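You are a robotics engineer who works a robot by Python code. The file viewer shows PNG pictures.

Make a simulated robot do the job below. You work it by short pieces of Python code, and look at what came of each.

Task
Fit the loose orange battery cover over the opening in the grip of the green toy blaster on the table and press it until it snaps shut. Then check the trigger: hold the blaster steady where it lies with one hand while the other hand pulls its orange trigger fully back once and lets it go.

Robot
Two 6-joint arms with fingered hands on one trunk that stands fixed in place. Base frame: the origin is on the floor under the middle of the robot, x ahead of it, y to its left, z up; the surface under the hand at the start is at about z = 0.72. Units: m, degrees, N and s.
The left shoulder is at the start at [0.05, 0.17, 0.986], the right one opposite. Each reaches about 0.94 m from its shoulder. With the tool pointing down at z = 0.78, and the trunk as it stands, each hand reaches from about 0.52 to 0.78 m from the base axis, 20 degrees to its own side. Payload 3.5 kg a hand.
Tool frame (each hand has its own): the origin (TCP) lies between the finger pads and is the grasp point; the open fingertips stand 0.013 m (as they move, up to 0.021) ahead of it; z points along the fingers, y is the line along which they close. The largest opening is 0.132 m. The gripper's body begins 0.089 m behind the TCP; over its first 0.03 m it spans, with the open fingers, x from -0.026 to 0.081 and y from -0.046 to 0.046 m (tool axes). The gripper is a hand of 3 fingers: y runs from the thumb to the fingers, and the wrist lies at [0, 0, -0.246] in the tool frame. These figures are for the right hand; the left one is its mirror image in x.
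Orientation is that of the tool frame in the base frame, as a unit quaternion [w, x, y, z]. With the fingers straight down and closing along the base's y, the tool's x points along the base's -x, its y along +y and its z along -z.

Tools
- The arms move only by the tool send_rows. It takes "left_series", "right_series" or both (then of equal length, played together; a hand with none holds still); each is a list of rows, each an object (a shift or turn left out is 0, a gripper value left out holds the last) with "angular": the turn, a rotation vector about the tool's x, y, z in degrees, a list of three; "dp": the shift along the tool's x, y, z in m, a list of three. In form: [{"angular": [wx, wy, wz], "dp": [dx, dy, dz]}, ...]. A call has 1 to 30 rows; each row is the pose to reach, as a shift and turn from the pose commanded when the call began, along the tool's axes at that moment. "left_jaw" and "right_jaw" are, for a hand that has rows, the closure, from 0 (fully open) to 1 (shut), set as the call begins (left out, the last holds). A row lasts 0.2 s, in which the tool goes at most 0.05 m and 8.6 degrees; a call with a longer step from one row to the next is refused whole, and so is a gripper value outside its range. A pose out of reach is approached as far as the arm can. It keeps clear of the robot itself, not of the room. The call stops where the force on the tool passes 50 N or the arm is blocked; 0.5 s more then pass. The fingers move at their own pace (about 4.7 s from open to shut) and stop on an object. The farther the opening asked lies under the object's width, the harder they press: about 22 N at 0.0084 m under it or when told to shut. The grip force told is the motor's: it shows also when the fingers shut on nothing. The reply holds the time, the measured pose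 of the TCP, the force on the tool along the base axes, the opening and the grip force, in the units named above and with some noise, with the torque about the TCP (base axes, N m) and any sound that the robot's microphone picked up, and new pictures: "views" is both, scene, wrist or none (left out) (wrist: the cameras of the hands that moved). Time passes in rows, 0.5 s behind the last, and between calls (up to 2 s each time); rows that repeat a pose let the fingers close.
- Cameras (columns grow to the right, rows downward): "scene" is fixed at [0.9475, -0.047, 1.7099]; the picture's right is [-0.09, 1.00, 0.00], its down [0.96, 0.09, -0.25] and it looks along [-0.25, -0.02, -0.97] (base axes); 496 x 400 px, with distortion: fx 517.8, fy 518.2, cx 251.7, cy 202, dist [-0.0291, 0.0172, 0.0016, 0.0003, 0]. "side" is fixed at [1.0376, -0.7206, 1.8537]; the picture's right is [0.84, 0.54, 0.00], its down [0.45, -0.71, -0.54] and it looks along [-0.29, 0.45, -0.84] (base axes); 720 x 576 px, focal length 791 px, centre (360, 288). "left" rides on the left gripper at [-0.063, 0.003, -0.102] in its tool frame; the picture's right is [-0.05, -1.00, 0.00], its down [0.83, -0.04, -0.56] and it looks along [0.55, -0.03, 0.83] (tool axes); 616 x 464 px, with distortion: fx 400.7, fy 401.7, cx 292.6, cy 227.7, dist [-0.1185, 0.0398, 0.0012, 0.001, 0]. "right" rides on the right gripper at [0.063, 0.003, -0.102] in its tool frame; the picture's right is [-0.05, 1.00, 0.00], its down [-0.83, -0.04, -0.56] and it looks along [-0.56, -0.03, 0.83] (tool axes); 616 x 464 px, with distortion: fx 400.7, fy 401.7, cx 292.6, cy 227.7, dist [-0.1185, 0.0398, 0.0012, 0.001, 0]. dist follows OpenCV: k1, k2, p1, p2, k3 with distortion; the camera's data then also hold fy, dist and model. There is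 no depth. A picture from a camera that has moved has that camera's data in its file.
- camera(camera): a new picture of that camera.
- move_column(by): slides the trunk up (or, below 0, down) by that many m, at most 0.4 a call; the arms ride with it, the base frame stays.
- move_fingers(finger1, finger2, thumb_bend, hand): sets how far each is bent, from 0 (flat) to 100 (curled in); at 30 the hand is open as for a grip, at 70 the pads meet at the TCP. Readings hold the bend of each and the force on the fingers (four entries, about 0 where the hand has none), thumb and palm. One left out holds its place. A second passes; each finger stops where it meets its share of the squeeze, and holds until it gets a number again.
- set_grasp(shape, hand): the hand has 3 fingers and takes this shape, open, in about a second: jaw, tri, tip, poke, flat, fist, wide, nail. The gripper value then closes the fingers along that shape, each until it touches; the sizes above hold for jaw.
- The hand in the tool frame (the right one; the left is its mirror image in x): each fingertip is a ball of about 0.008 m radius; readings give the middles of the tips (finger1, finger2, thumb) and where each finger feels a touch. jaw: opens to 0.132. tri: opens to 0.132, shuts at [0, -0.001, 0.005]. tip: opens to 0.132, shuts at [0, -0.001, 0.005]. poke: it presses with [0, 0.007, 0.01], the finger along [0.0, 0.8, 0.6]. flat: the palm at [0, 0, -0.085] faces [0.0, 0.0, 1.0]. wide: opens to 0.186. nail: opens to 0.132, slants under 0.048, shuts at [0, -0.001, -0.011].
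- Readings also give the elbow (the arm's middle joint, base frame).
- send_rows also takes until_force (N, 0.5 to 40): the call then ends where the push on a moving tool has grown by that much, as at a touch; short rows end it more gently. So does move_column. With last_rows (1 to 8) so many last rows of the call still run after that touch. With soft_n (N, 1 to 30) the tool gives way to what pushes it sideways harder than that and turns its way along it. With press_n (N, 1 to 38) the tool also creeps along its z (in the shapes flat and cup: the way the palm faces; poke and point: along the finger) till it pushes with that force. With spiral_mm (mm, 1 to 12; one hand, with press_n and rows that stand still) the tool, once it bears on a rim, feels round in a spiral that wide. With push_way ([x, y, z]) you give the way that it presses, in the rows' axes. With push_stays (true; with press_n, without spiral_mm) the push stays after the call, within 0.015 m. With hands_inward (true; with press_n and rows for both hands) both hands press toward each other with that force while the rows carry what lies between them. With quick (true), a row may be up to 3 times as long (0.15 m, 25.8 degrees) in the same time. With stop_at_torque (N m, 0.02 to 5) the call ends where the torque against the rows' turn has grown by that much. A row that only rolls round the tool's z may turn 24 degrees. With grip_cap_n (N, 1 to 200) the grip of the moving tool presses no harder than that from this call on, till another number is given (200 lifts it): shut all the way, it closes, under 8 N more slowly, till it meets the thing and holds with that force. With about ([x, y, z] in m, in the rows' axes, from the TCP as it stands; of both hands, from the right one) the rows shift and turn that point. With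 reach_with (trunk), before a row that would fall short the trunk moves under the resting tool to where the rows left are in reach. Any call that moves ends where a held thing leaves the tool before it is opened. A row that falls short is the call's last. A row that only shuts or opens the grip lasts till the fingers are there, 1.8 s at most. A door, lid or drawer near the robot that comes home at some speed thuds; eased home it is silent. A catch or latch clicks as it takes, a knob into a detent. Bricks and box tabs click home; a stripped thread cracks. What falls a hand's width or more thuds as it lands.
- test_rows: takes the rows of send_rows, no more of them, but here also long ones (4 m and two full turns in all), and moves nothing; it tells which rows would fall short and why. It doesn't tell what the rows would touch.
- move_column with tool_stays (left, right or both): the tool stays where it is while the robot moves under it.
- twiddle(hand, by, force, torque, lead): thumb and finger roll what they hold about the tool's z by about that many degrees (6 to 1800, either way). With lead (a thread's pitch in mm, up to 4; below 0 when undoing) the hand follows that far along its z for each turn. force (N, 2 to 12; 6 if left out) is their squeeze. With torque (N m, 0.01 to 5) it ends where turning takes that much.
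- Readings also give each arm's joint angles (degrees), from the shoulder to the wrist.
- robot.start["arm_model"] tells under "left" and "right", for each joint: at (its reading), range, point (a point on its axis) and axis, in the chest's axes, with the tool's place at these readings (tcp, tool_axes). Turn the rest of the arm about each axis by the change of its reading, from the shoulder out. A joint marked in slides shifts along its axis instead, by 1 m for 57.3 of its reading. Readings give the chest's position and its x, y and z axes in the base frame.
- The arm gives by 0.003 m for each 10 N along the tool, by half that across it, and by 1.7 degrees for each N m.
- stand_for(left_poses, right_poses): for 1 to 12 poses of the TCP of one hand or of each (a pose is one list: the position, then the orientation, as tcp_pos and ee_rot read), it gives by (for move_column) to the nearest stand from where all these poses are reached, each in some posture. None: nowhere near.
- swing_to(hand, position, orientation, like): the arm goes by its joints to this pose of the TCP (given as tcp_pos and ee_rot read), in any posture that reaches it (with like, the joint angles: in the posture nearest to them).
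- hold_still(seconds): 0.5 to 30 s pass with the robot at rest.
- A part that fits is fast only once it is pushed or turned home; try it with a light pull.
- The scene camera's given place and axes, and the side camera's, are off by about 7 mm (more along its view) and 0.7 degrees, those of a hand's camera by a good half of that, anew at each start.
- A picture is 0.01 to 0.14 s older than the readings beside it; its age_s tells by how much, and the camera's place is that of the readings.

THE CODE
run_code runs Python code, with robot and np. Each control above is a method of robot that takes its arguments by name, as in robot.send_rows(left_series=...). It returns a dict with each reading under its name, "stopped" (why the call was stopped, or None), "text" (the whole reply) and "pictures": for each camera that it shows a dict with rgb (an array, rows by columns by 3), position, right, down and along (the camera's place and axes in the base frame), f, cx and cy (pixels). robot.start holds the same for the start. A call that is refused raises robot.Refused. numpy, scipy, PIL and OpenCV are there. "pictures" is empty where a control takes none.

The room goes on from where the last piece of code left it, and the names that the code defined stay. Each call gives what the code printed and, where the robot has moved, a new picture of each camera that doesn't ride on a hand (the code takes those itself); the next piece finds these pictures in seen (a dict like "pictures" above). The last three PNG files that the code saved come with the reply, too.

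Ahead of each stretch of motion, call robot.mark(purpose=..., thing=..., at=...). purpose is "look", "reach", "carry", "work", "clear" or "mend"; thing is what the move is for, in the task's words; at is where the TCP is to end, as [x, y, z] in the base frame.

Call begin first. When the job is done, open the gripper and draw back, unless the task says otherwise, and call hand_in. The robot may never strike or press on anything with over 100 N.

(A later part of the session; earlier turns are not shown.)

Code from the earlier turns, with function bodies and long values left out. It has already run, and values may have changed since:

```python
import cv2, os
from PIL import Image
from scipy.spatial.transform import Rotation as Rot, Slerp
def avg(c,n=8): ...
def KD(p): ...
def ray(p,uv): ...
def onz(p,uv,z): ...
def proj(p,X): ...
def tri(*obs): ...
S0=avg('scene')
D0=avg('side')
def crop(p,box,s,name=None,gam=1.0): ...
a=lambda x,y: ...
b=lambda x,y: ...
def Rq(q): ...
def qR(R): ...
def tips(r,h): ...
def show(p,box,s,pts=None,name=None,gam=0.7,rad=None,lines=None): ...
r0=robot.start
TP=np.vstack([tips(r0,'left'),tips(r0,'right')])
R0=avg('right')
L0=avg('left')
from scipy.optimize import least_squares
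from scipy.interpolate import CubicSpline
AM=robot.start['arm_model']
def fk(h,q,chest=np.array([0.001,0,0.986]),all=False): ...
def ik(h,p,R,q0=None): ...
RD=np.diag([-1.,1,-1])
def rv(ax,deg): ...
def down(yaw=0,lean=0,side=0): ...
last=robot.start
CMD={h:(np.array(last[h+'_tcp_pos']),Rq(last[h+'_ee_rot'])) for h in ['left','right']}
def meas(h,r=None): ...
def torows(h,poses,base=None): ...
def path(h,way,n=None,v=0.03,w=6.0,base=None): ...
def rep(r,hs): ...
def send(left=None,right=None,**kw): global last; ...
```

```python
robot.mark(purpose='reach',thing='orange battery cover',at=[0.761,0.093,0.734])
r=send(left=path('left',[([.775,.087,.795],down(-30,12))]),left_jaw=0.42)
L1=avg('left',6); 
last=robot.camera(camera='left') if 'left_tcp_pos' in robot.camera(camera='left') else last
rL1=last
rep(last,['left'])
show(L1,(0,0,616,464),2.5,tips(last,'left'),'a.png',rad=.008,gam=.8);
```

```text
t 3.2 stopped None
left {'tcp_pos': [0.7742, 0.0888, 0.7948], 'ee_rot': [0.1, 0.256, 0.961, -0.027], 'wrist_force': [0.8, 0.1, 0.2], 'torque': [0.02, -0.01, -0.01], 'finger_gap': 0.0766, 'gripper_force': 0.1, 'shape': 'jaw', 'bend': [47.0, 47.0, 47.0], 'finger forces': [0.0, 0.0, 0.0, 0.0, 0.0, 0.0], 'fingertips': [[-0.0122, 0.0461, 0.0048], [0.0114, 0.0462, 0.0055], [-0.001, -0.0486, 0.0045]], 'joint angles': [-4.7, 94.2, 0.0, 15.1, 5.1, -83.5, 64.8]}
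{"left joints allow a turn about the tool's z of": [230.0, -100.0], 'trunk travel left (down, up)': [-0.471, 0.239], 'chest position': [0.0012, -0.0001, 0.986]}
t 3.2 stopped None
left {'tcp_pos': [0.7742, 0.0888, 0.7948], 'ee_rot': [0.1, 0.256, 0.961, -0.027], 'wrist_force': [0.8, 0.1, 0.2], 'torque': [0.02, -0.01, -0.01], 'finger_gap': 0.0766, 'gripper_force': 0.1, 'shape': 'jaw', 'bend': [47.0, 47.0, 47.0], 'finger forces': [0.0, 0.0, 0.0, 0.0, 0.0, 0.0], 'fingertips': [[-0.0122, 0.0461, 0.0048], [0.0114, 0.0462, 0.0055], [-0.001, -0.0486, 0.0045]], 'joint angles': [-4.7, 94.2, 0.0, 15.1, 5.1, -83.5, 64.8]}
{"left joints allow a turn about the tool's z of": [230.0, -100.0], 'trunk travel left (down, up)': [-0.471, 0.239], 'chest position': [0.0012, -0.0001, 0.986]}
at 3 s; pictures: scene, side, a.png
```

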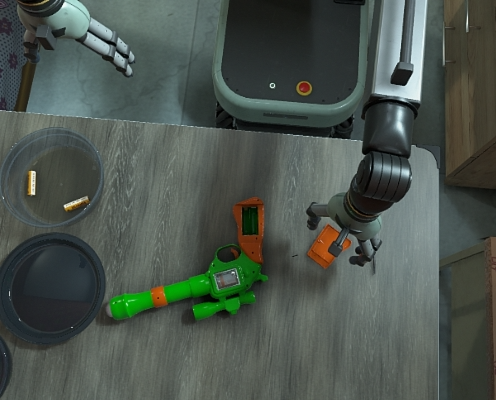

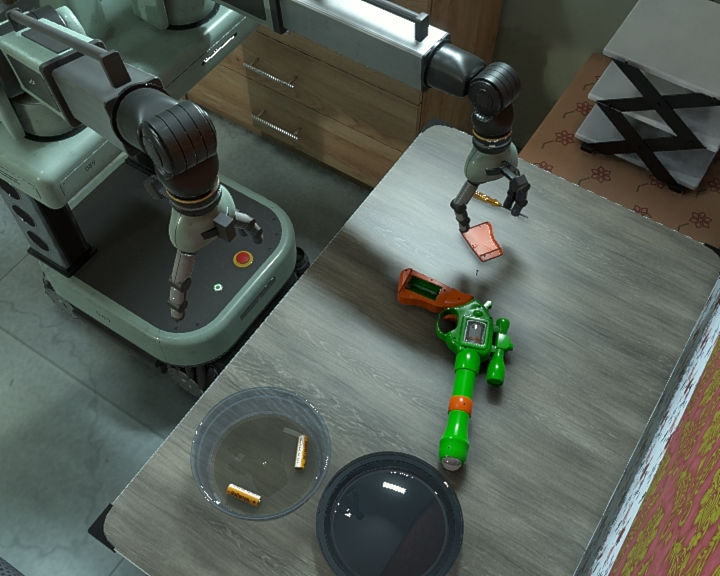

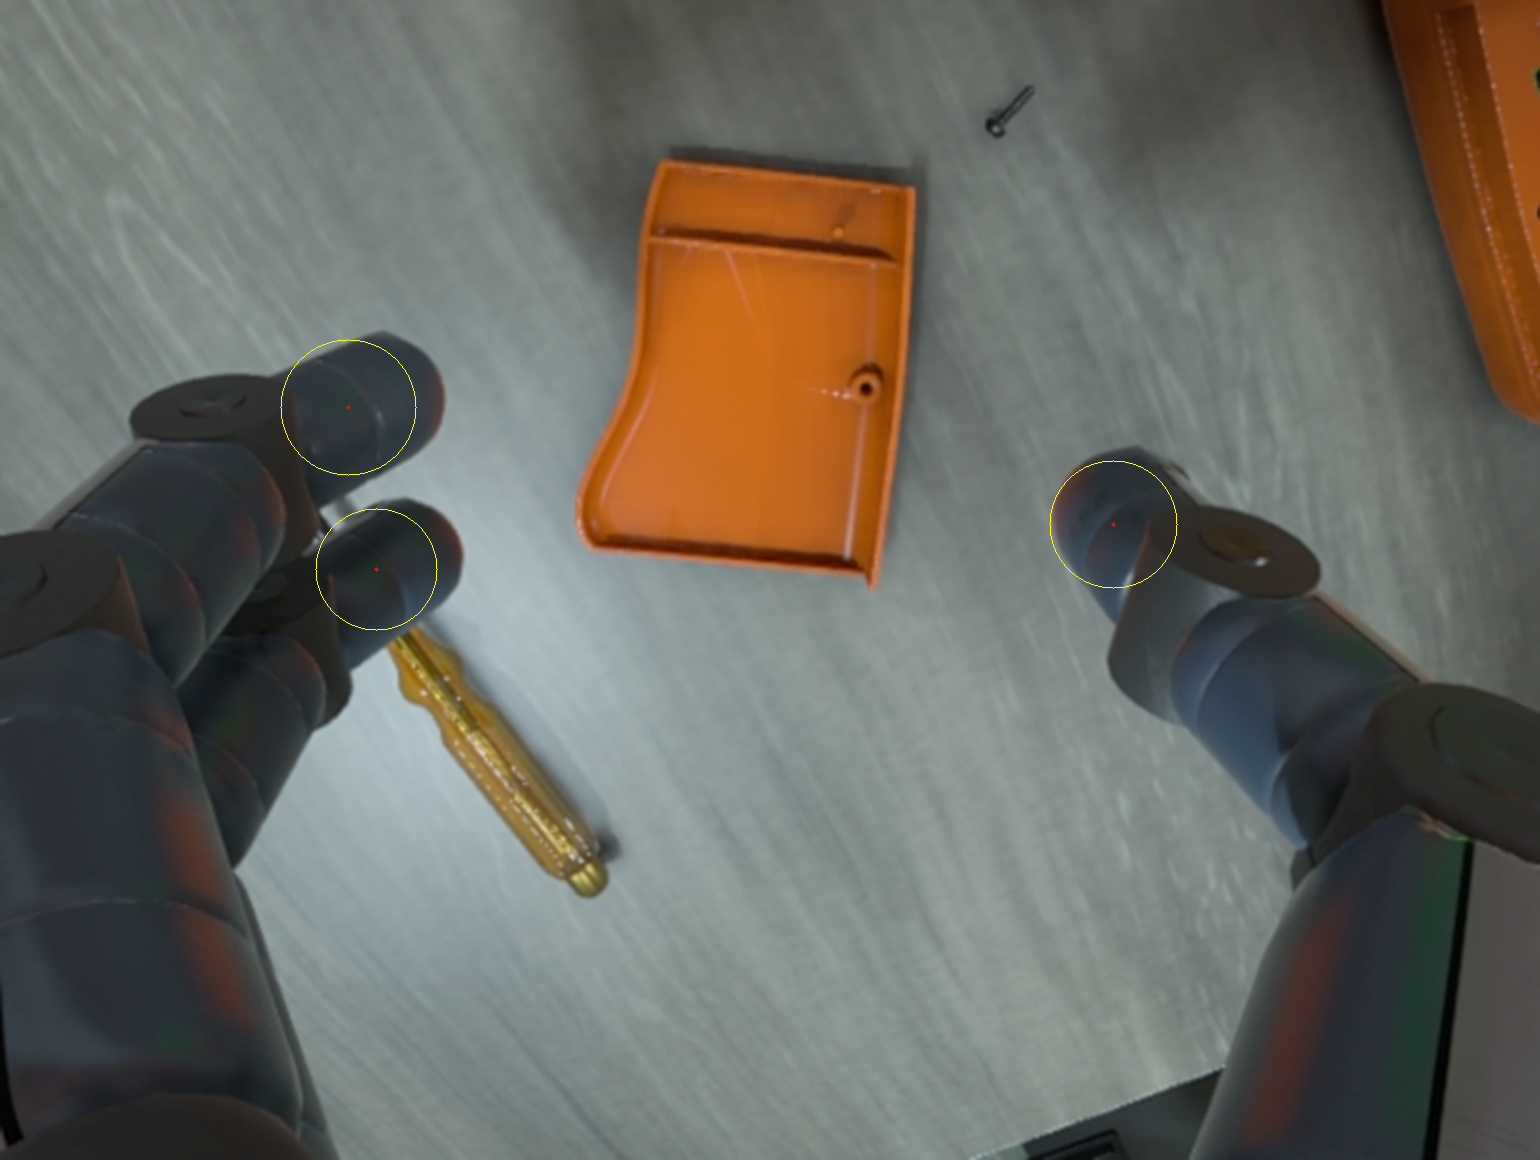

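```python
S1=avg('scene');D1=avg('side')
crop(L1,(220,20,430,250),6,'a.png',0.8)
def ortho(p,z,x0,x1,y0,y1,res=0.0005):
    xs=np.arange(x0,x1,res);ys=np.arange(y0,y1,res)
    X,Y=np.meshgrid(xs,ys,indexing='ij');Pw=np.stack([X.ravel(),Y.ravel(),np.full(X.size,z)],1)-p['position']
    a=Pw@p['right'];b=Pw@p['down'];c=Pw@p['along']
    K,D=KD(p);xn=a/c;yn=b/c;r2=xn**2+yn**2;k=1+D[0]*r2+D[1]*r2**2
    u=K[0,0]*(xn*k+2*D[2]*xn*yn+D[3]*(r2+2*xn**2))+K[0,2];v=K[1,1]*(yn*k+D[2]*(r2+2*yn**2)+2*D[3]*xn*yn)+K[1,2]
    u[(c<0.01)|(r2>1.5)]=-10
    return cv2.remap(p['rgb'],u.reshape(X.shape).astype(np.float32),v.reshape(X.shape).astype(np.float32),cv2.INTER_CUBIC)
Image.fromarray(np.hstack([ortho(p,.72,.55,.87,-.06,.26,.0006) for p in(L1,S0,D0)])).save('b.png')
TP=tips(last,'left')
Image.fromarray(np.hstack([show(S1,(290,180,400,290),8,TP,rad=.008),show(D1,(435,160,545,270),8,TP,rad=.008)])).save('c.png')
```

```text
at 3 s; pictures: a.png, b.png, c.png
```

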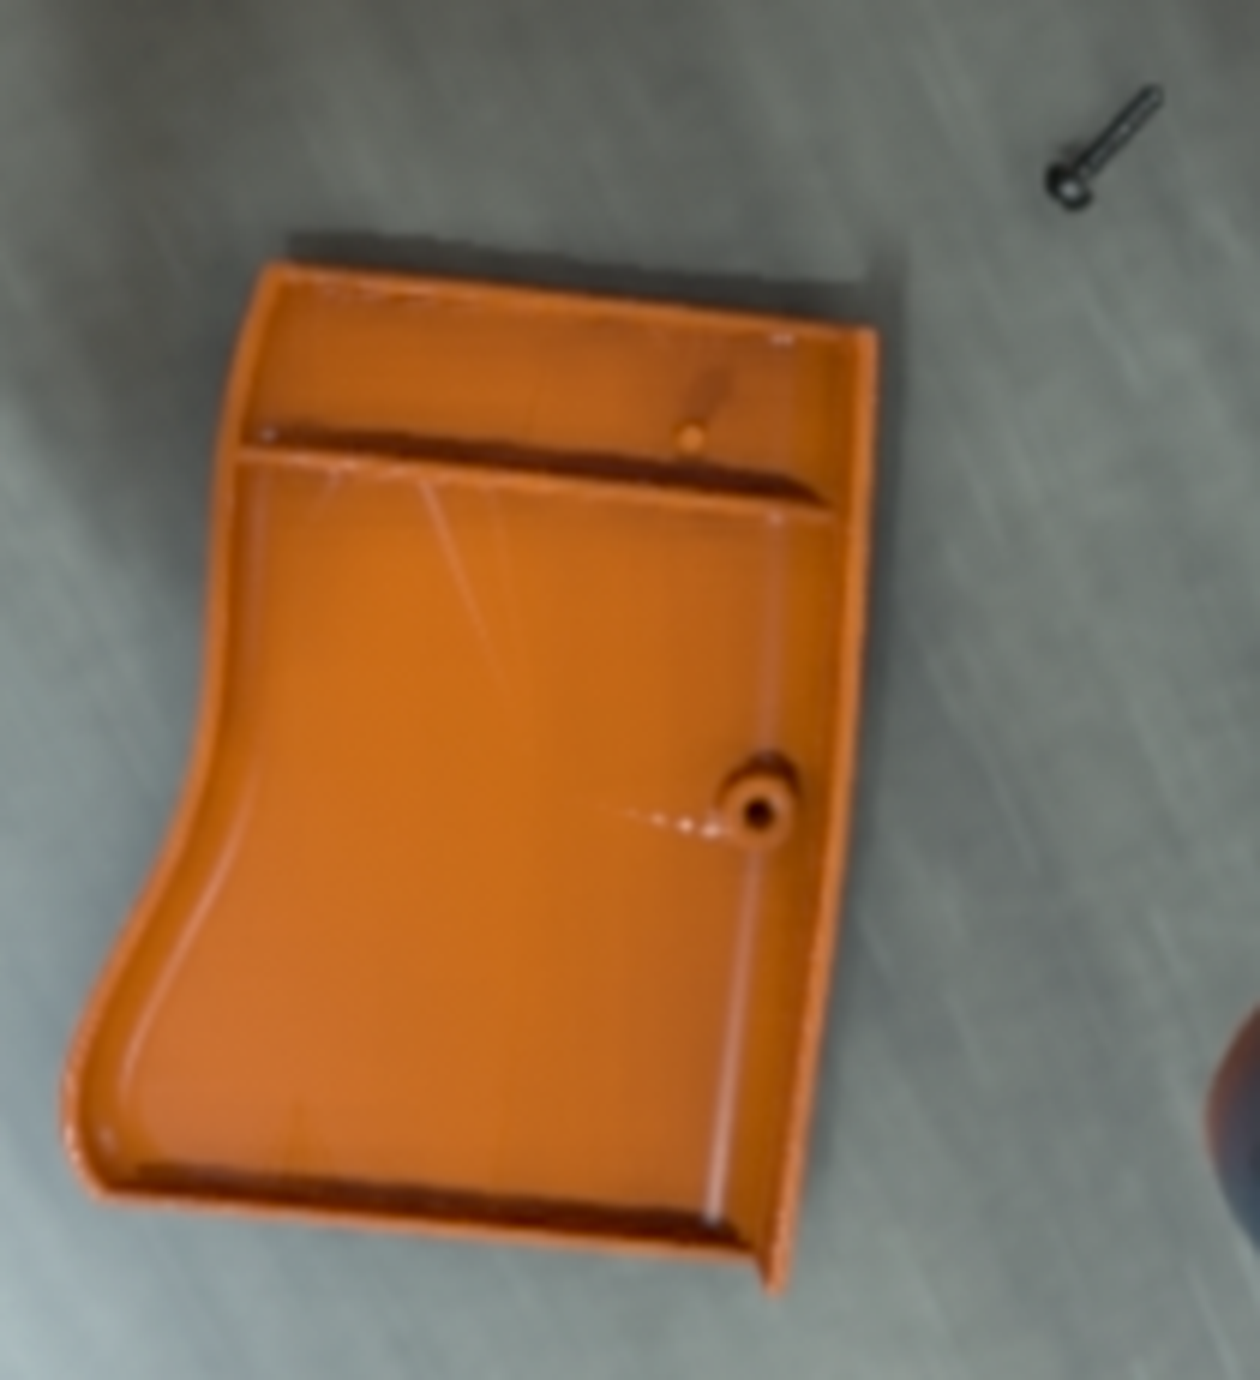

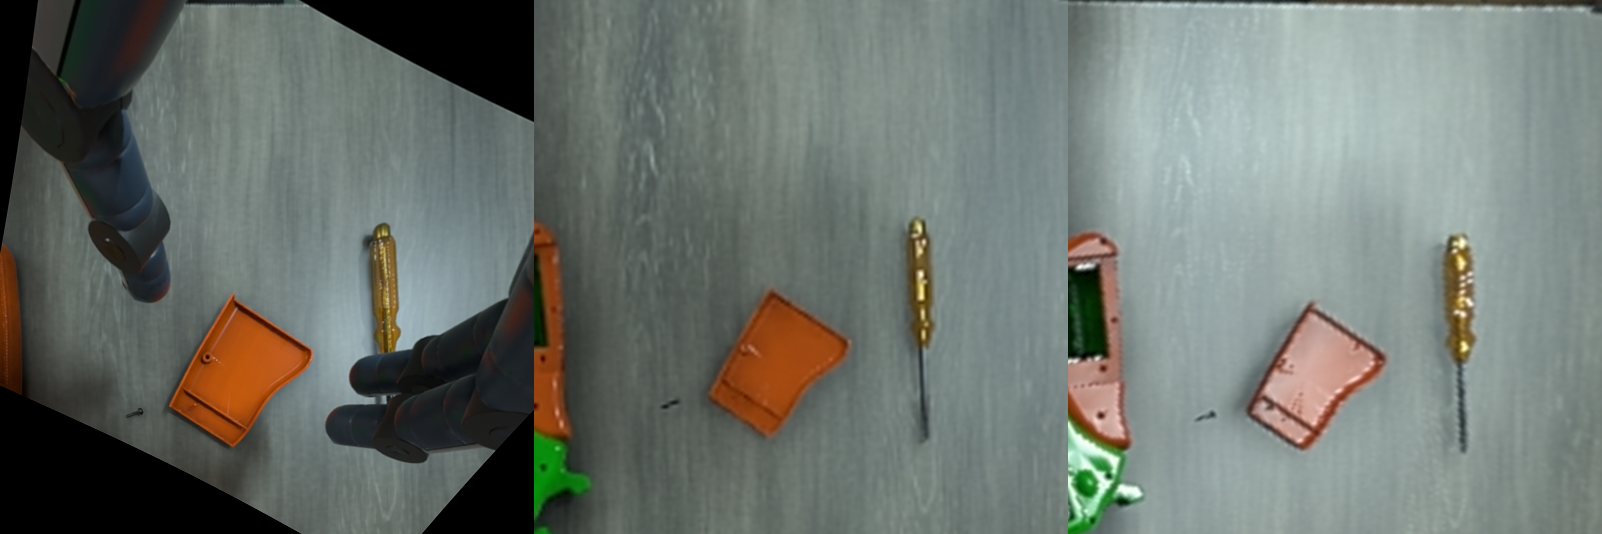

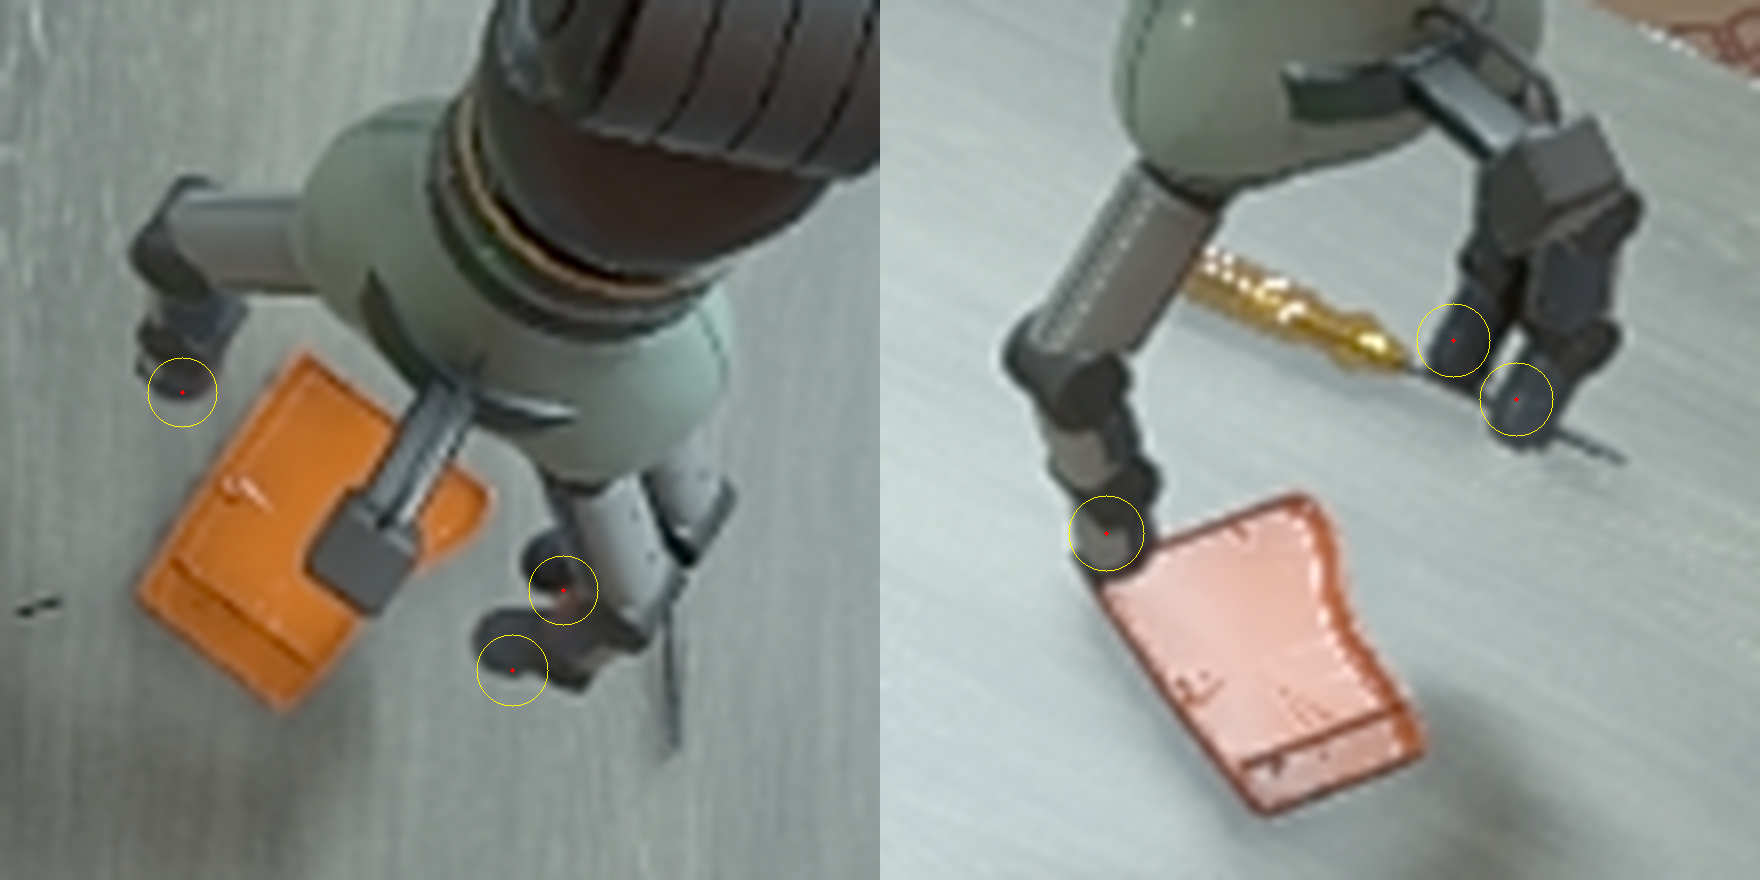

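```python
cp=lambda box,s:(lambda x,y:(box[0]+(x+.5)/s-.5,box[1]+(y+.5)/s-.5))
f=cp((220,20),6)
curved=[(100,1200),(72,1165),(60,1120),(68,1060),(95,990),(135,915),(172,835),(195,750),(205,650),(212,520),(218,430),(235,350),(265,263)]
straight=[(785,1297),(812,1090),(842,880),(868,620),(878,330)]
Cc=np.array([onz(L1,f(*u),.726) for u in curved]);Cs=np.array([onz(L1,f(*u),.732) for u in straight])
we=np.array([onz(L1,f(*u),.726) for u in[(100,1200),(755,1265)]]);ne=np.array([onz(L1,f(*u),.726) for u in[(265,263),(850,325)]])
print(Cs,we,ne)
v_=(we[0]-we[1])+(ne[0]-ne[1]);v_/=np.linalg.norm(v_);u_=np.cross(v_,[0,0,1])
print('yaw',np.degrees(np.arctan2(u_[1],u_[0])))
O=Cs[0].copy();O[2]=.72
B=np.stack([u_,v_,[0,0,1]],1)
for n,X in(('curved',Cc),('straight',Cs),('we',we),('ne',ne),('boss',onz(L1,f(758,812),.726)),('peg',onz(L1,f(692,438),.729))): print(n,((X-O)@B*1000).round(1))
print(O,B)
```

```text
[[0.7305 0.0788 0.732 ]
 [0.7454 0.0699 0.732 ]
 [0.7595 0.0611 0.732 ]
 [0.7763 0.0517 0.732 ]
 [0.7944 0.0429 0.732 ]] [[0.761  0.1251 0.726 ]
 [0.7315 0.0801 0.726 ]] [[0.8179 0.0793 0.726 ]
 [0.7951 0.0436 0.726 ]]
yaw -32.94684658813102
curved [[ 0.4 55.5  6. ]
 [ 3.2 57.9  6. ]
 [ 7.  59.1  6. ]
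 [12.  58.7  6. ]
 [18.  56.8  6. ]
 [24.3 54.1  6. ]
 [30.9 51.6  6. ]
 [37.6 50.4  6. ]
 [45.2 50.2  6. ]
 [54.7 50.4  6. ]
 [61.1 50.4  6. ]
 [66.9 49.6  6. ]
 [73.1 48.   6. ]]
straight [[ 0.   0.  12. ]
 [17.4  0.6 12. ]
 [34.   1.  12. ]
 [53.2  2.2 12. ]
 [73.2  4.7 12. ]]
we [[ 0.4 55.5  6. ]
 [ 0.1  1.6  6. ]]
ne [[73.1 48.   6. ]
 [73.4  5.7  6. ]]
boss [37.3  7.1  6. ]
peg [64.3 16.3  9. ]
[0.7305 0.0788 0.72  ] [[ 0.8392  0.5439  0.    ]
 [-0.5439  0.8392  0.    ]
 [ 0.      0.      1.    ]]
at 3 s; pictures: none, as the robot has not moved
```

```python
Rp=down(-33,5)
pg=O+B@np.array([0.0185,0.031,0.026])
print(pg, ik('left',pg,Rp))
r=send(left=path('left',[(pg,Rp)],n=5))
L2=avg('left',6); rL2=last
OUT=np.vstack([Cc,Cs[::-1],we[1:],Cc[:1]])
show(L2,(0,0,616,464),2.5,tips(last,'left'),'a.png',rad=.008,gam=.8,lines=[OUT]);
```

```text
[0.7628 0.0947 0.746 ] [ -5.2  90.4  -0.   15.9   2.3 -86.   62.2]
t 4.7 stopped None
left {'tcp_pos': [0.7615, 0.0974, 0.7469], 'ee_rot': [0.042, 0.282, 0.959, -0.012], 'wrist_force': [0.1, -0.2, -0.2], 'torque': [0.0, 0.02, 0.01], 'finger_gap': 0.0766, 'gripper_force': 0.1, 'shape': 'jaw', 'bend': [47.0, 47.0, 47.0], 'finger forces': [0.0, 0.1, 0.0, 0.1, 0.0, 0.0], 'fingertips': [[-0.0122, 0.0461, 0.0048], [0.0114, 0.0462, 0.0055], [-0.001, -0.0486, 0.0045]], 'joint angles': [-5.1, 90.6, 0.0, 15.8, 2.3, -86.0, 62.2]}
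{"left joints allow a turn about the tool's z of": [230.0, -110.0], 'trunk travel left (down, up)': [-0.471, 0.239], 'chest position': [0.0013, -0.0001, 0.986]}
at 5 s; pictures: scene, side, a.png
```

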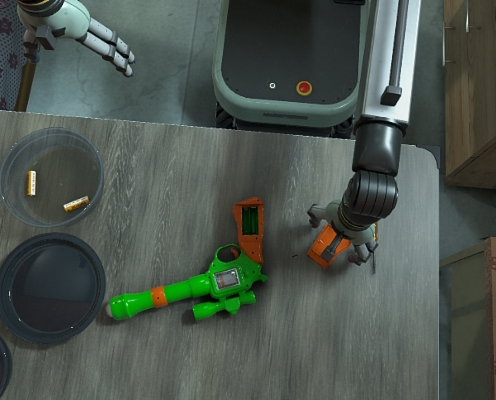

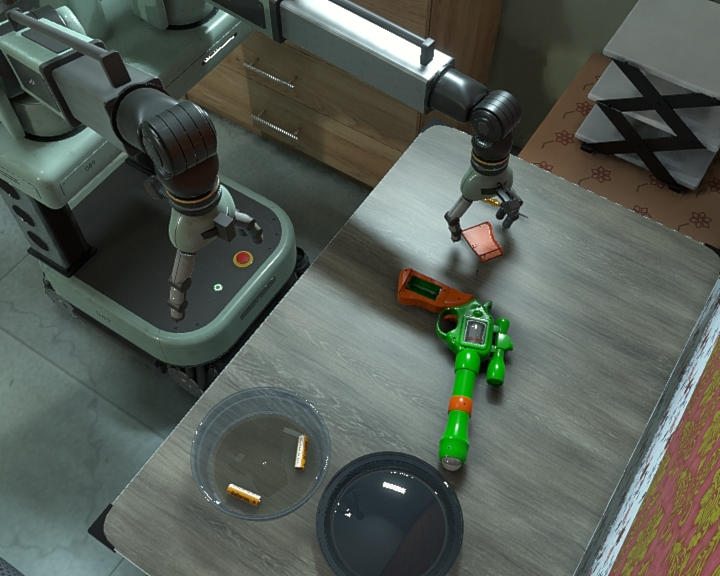

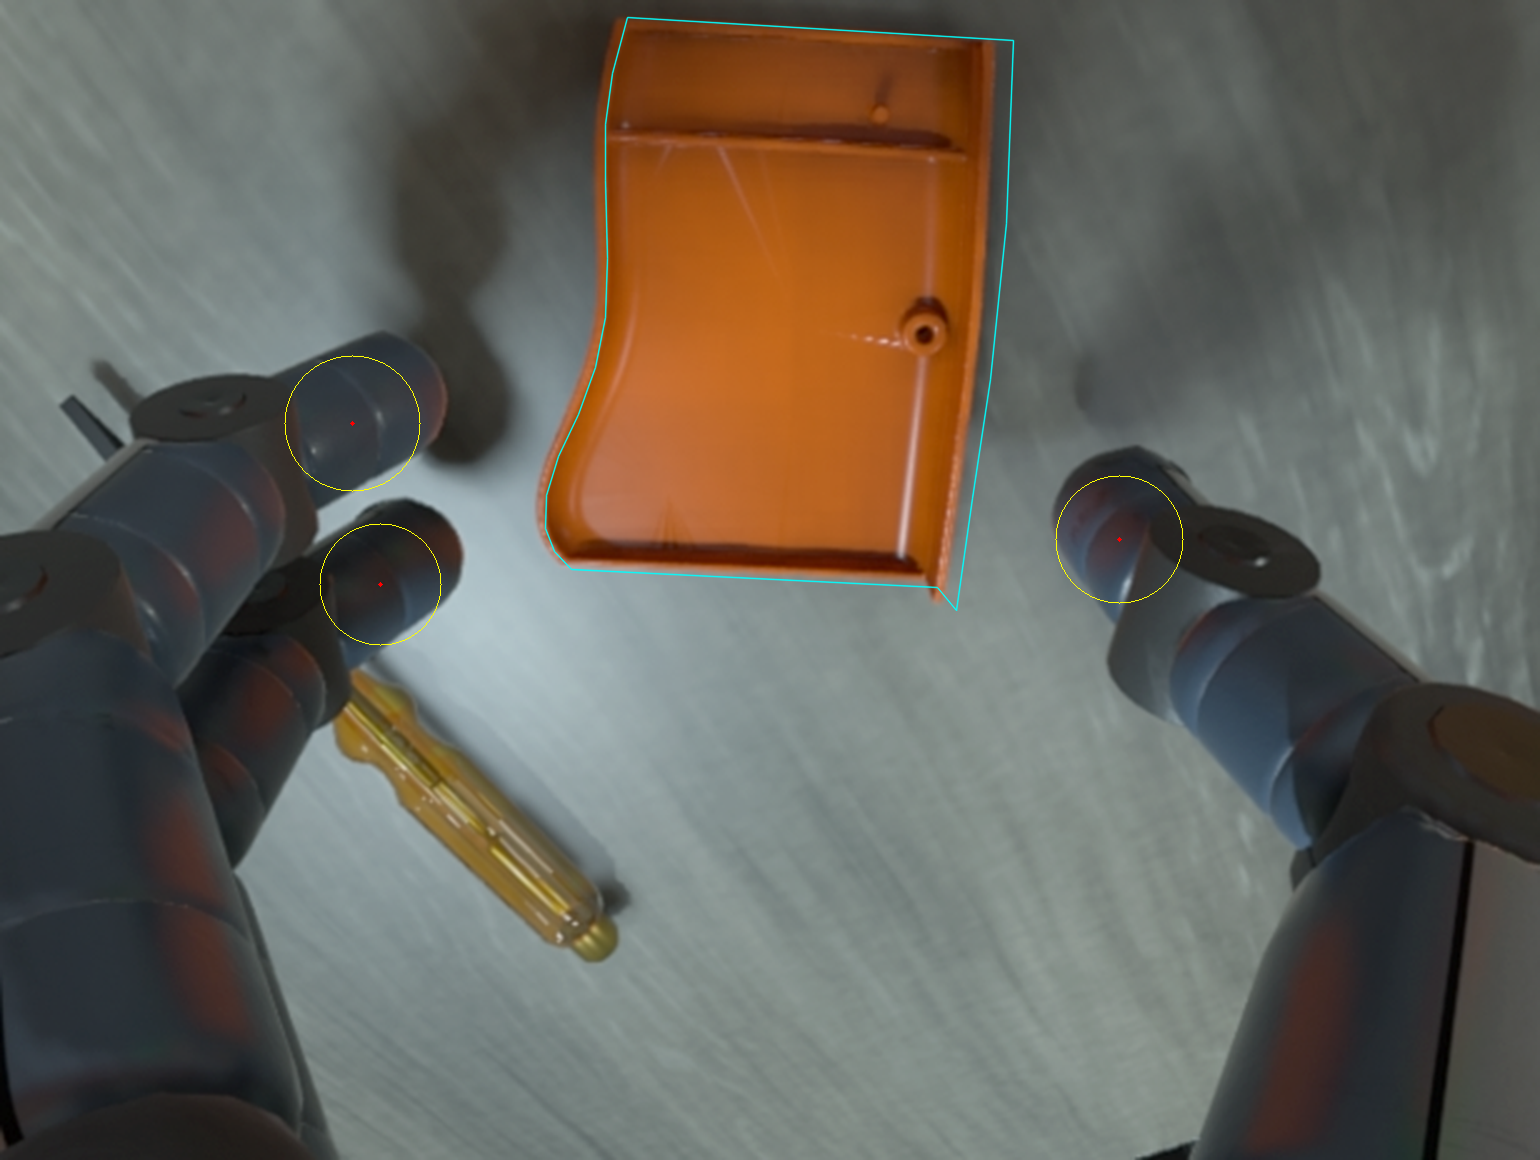

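```python
def camR(p): return np.stack([p['right'],p['down'],p['along']],1)
for p,r,h in((L0,r0,'left'),(L1,rL1,'left'),(L2,rL2,'left'),(R0,r0,'right')):
    t,R=meas(h,r); print(R.T@(p['position']-t), (R.T@camR(p)).T.ravel(), t, fk(h,r[h+'_joint angles'])[0])
print(CMD['left'][0])
for i in range(3):
    q=robot.camera(camera='left'); print(q['pictures']['left']['position'], list(q.keys()))
print(q['text'])
crop(L2,(200,0,420,250),6,'a.png',0.8);
```

```text
[-0.0642  0.0039 -0.1025] [-0.0512 -0.9987  0.      0.8303 -0.0426 -0.5557  0.5549 -0.0284  0.8314] [0.6381 0.2016 0.9579] [0.6385 0.203  0.9582]
[-0.0631  0.003  -0.1028] [-0.0517 -0.9986 -0.0002  0.8304 -0.043  -0.5556  0.5548 -0.0288  0.8315] [0.7742 0.0888 0.7948] [0.7739 0.0888 0.7958]
[-0.0643  0.0036 -0.1016] [-0.0506 -0.9988  0.      0.8316 -0.0422 -0.5539  0.5531 -0.028   0.8326] [0.7615 0.0974 0.7469] [0.7625 0.0967 0.7488]
[ 0.0639  0.0043 -0.1025] [-0.0541  0.9985  0.0038 -0.8304 -0.0428 -0.5554 -0.5544 -0.0332  0.8316] [ 0.5724 -0.3435  0.9986] [ 0.572  -0.3422  0.9998]
[0.7628 0.0947 0.746 ]
[0.8098 0.0705 0.8537] ['stopped', 'text', 'taken', 'pictures']
[0.8098 0.0705 0.8537] ['stopped', 'text', 'taken', 'pictures']
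[0.8098 0.0705 0.8537] ['stopped', 'text', 'taken', 'pictures']
taken
at 5 s; pictures: a.png
```

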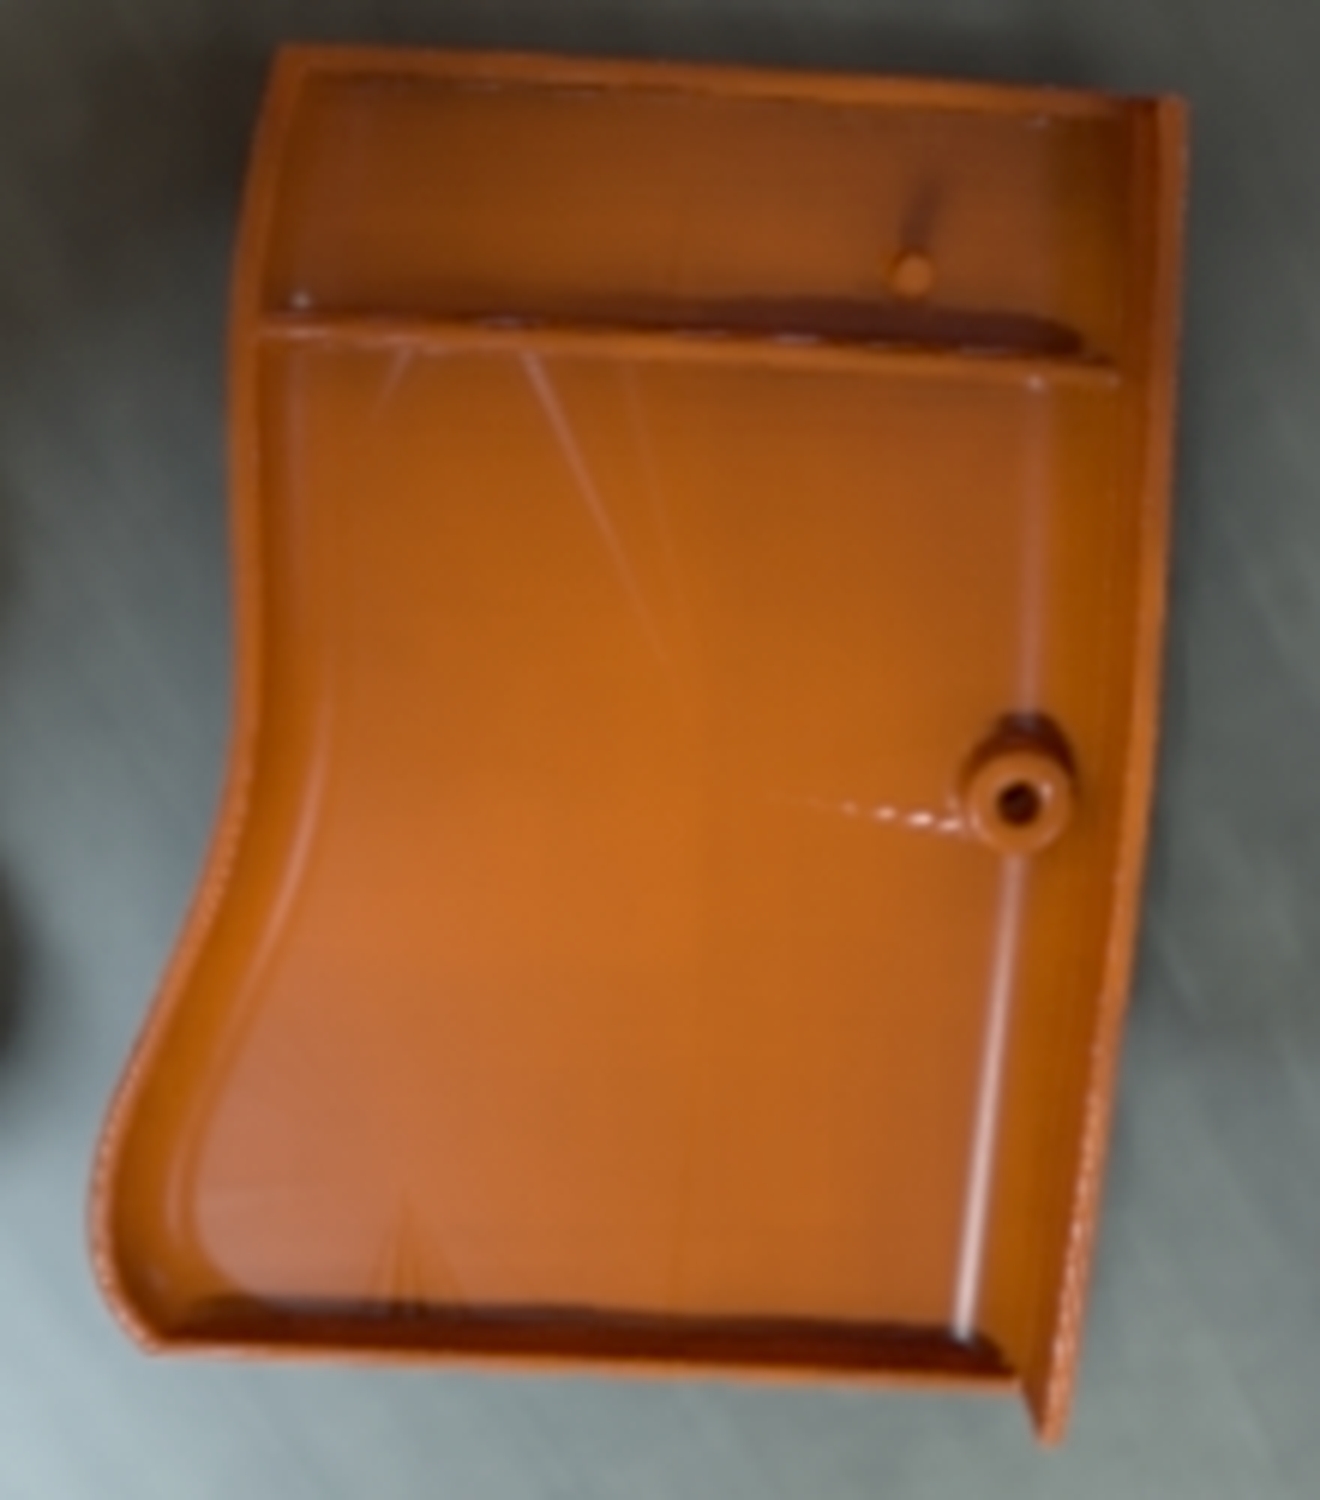

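```python
p0,R_=CMD['left']
poses=[(p0+B@np.array([0.0005,0.001,0])*min(1,(i+1)/2)+np.array([0,0,-d]),R_) for i,d in enumerate([.004,.008,.010,.012,.0135,.015,.0165,.018,.0195,.021,.0225])]
r=send(left=poses,until_force=2.0)
L3=avg('left',6); rL3=last
print(L3['position'])
show(L3,(0,0,616,464),2.5,tips(last,'left'),'a.png',rad=.008,gam=.8,lines=[OUT]);
```

```text
t 6.4 stopped stopped in row 6 (left hand): the force on the tool changed by as much as was asked; the commanded pose now lies on the row's line, as far along as the tool got
left {'tcp_pos': [0.7626, 0.0955, 0.735], 'ee_rot': [0.042, 0.282, 0.959, -0.012], 'wrist_force': [-0.2, 0.1, 0.0], 'torque': [0.03, 0.01, 0.01], 'finger_gap': 0.0766, 'gripper_force': 0.2, 'shape': 'jaw', 'bend': [47.0, 47.0, 47.0], 'finger forces': [0.0, 0.4, 0.0, 0.0, 0.0, 0.0], 'fingertips': [[-0.0122, 0.0461, 0.0048], [0.0114, 0.0462, 0.0055], [-0.001, -0.0486, 0.0045]], 'touch': [None, [0.016, 0.0482, 0.0144], None], 'joint angles': [-5.2, 89.6, 0.0, 15.8, 2.3, -85.1, 62.3]}
{"left joints allow a turn about the tool's z of": [230.0, -110.0], 'trunk travel left (down, up)': [-0.471, 0.239], 'chest position': [0.0012, -0.0001, 0.986], 'stopped in row 6 (left hand)': "the force on the tool changed by as much as was asked; the commanded pose now lies on the row's line, as far along as the tool got"}
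[0.8103 0.0695 0.8429]
at 6 s; pictures: scene, side, a.png
```

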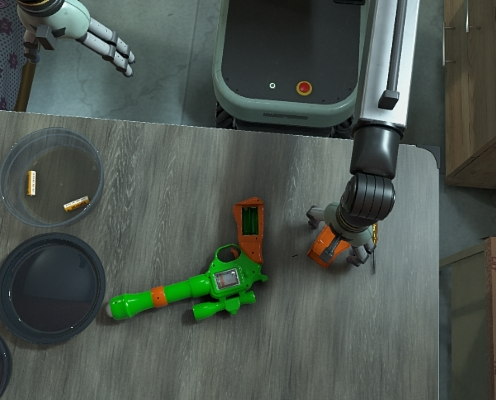

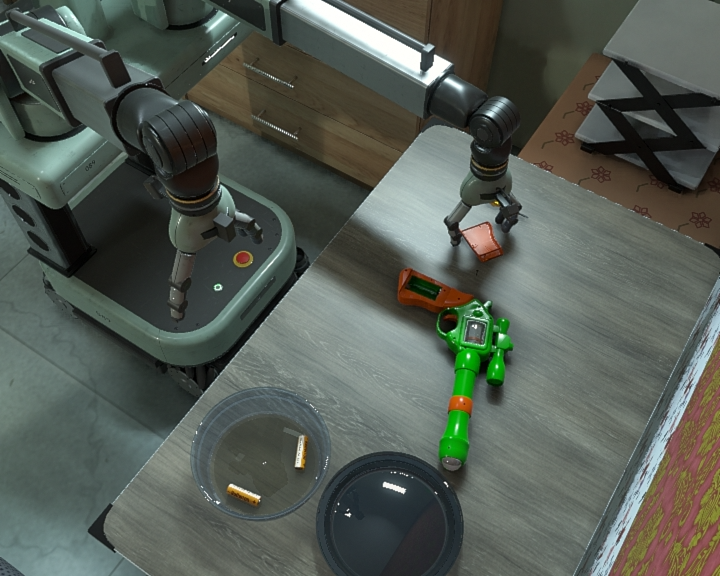

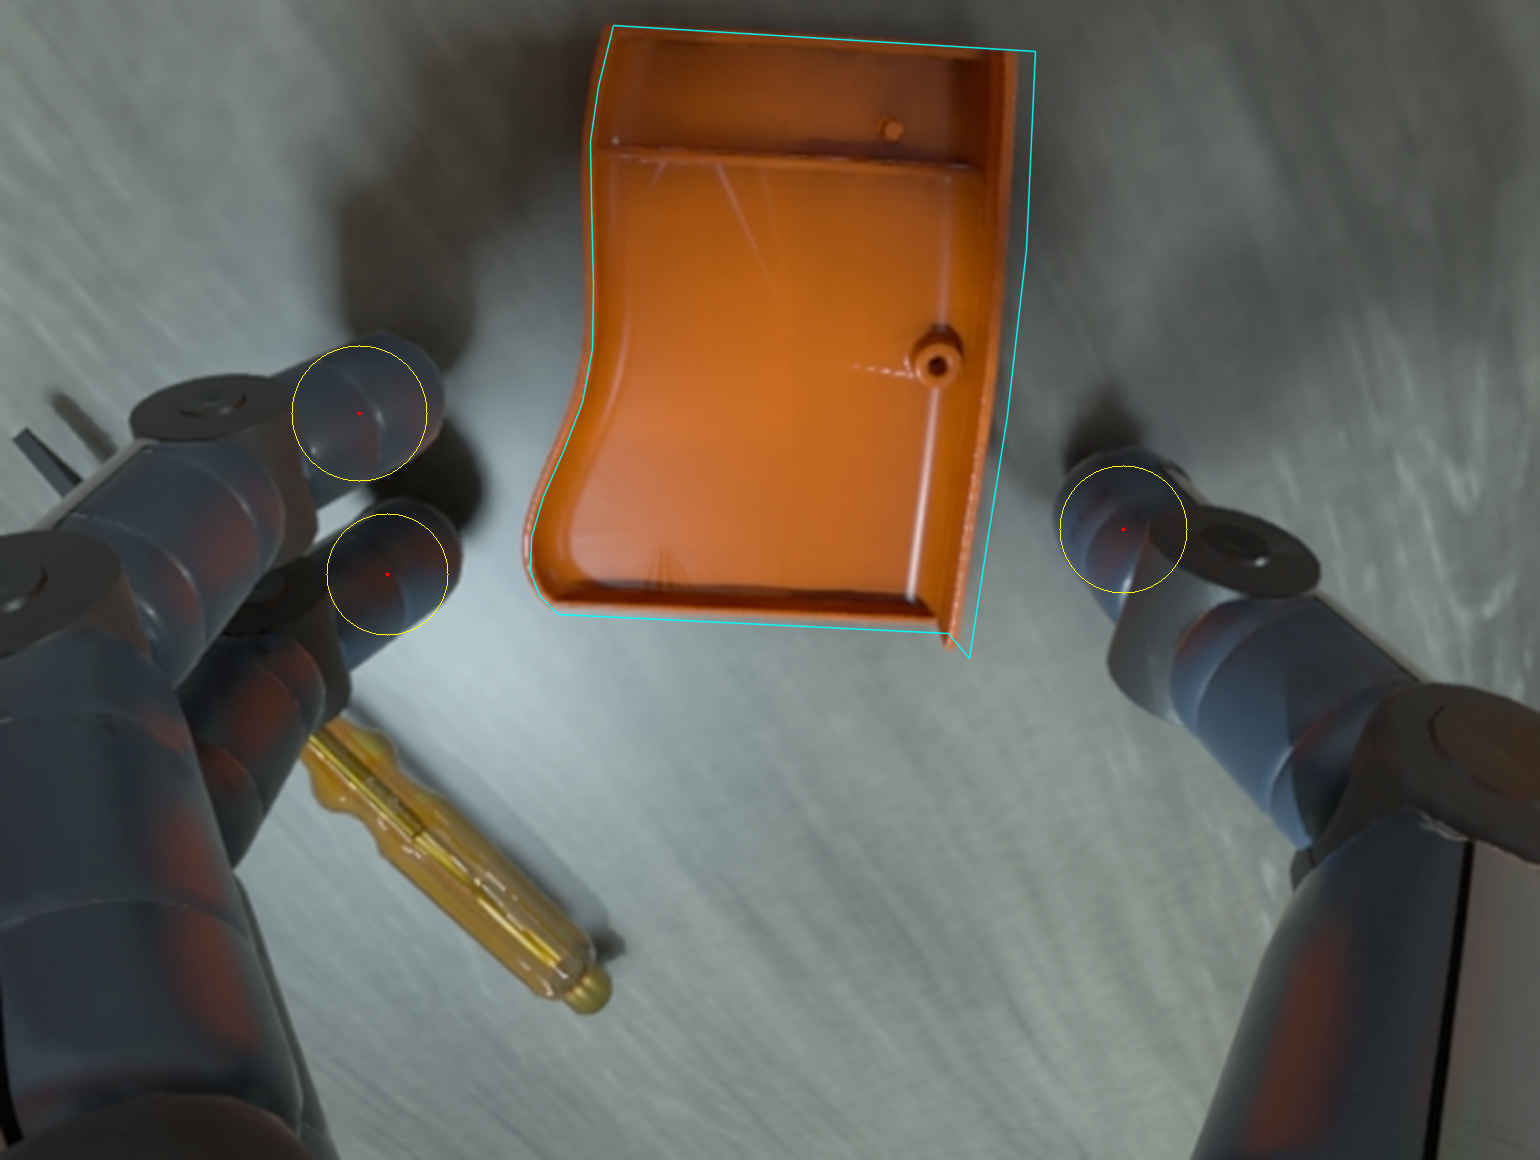

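```python
r=send(left=[CMD['left']],left_jaw=1.0,grip_cap_n=8)
L4=avg('left',6); rL4=last
print(L4['position'])
show(L4,(0,0,616,464),2.5,tips(last,'left'),'a.png',rad=.008,gam=.8,lines=[OUT]);
```

```text
t 9.1 stopped None
left {'tcp_pos': [0.7612, 0.0972, 0.7369], 'ee_rot': [0.043, 0.282, 0.959, -0.011], 'wrist_force': [-0.2, -1.2, 3.6], 'mean force': [-0.01, 0.12, 1.35], 'torque': [0.06, -0.04, 0.06], 'finger_gap': 0.0458, 'gripper_force': 7.9, 'shape': 'jaw', 'bend': [60.0, 57.0, 54.0], 'finger forces': [7.4, 3.9, 0.0, 0.0, 7.2, 0.0], 'fingertips': [[-0.0124, 0.0239, 0.0061], [0.0123, 0.03, 0.0042], [-0.0003, -0.0351, 0.004]], 'touch': [[-0.0076, 0.0239, 0.0142], [0.012, 0.0292, 0.0118], [0.0008, -0.0276, 0.0041]], 'joint angles': [-5.1, 89.7, 0.0, 15.8, 2.2, -85.1, 62.2]}
{"left joints allow a turn about the tool's z of": [230.0, -110.0], 'trunk travel left (down, up)': [-0.471, 0.239], 'chest position': [0.001, -0.0001, 0.986]}
[0.8101 0.0694 0.8453]
at 9 s; pictures: scene, side, a.png
```

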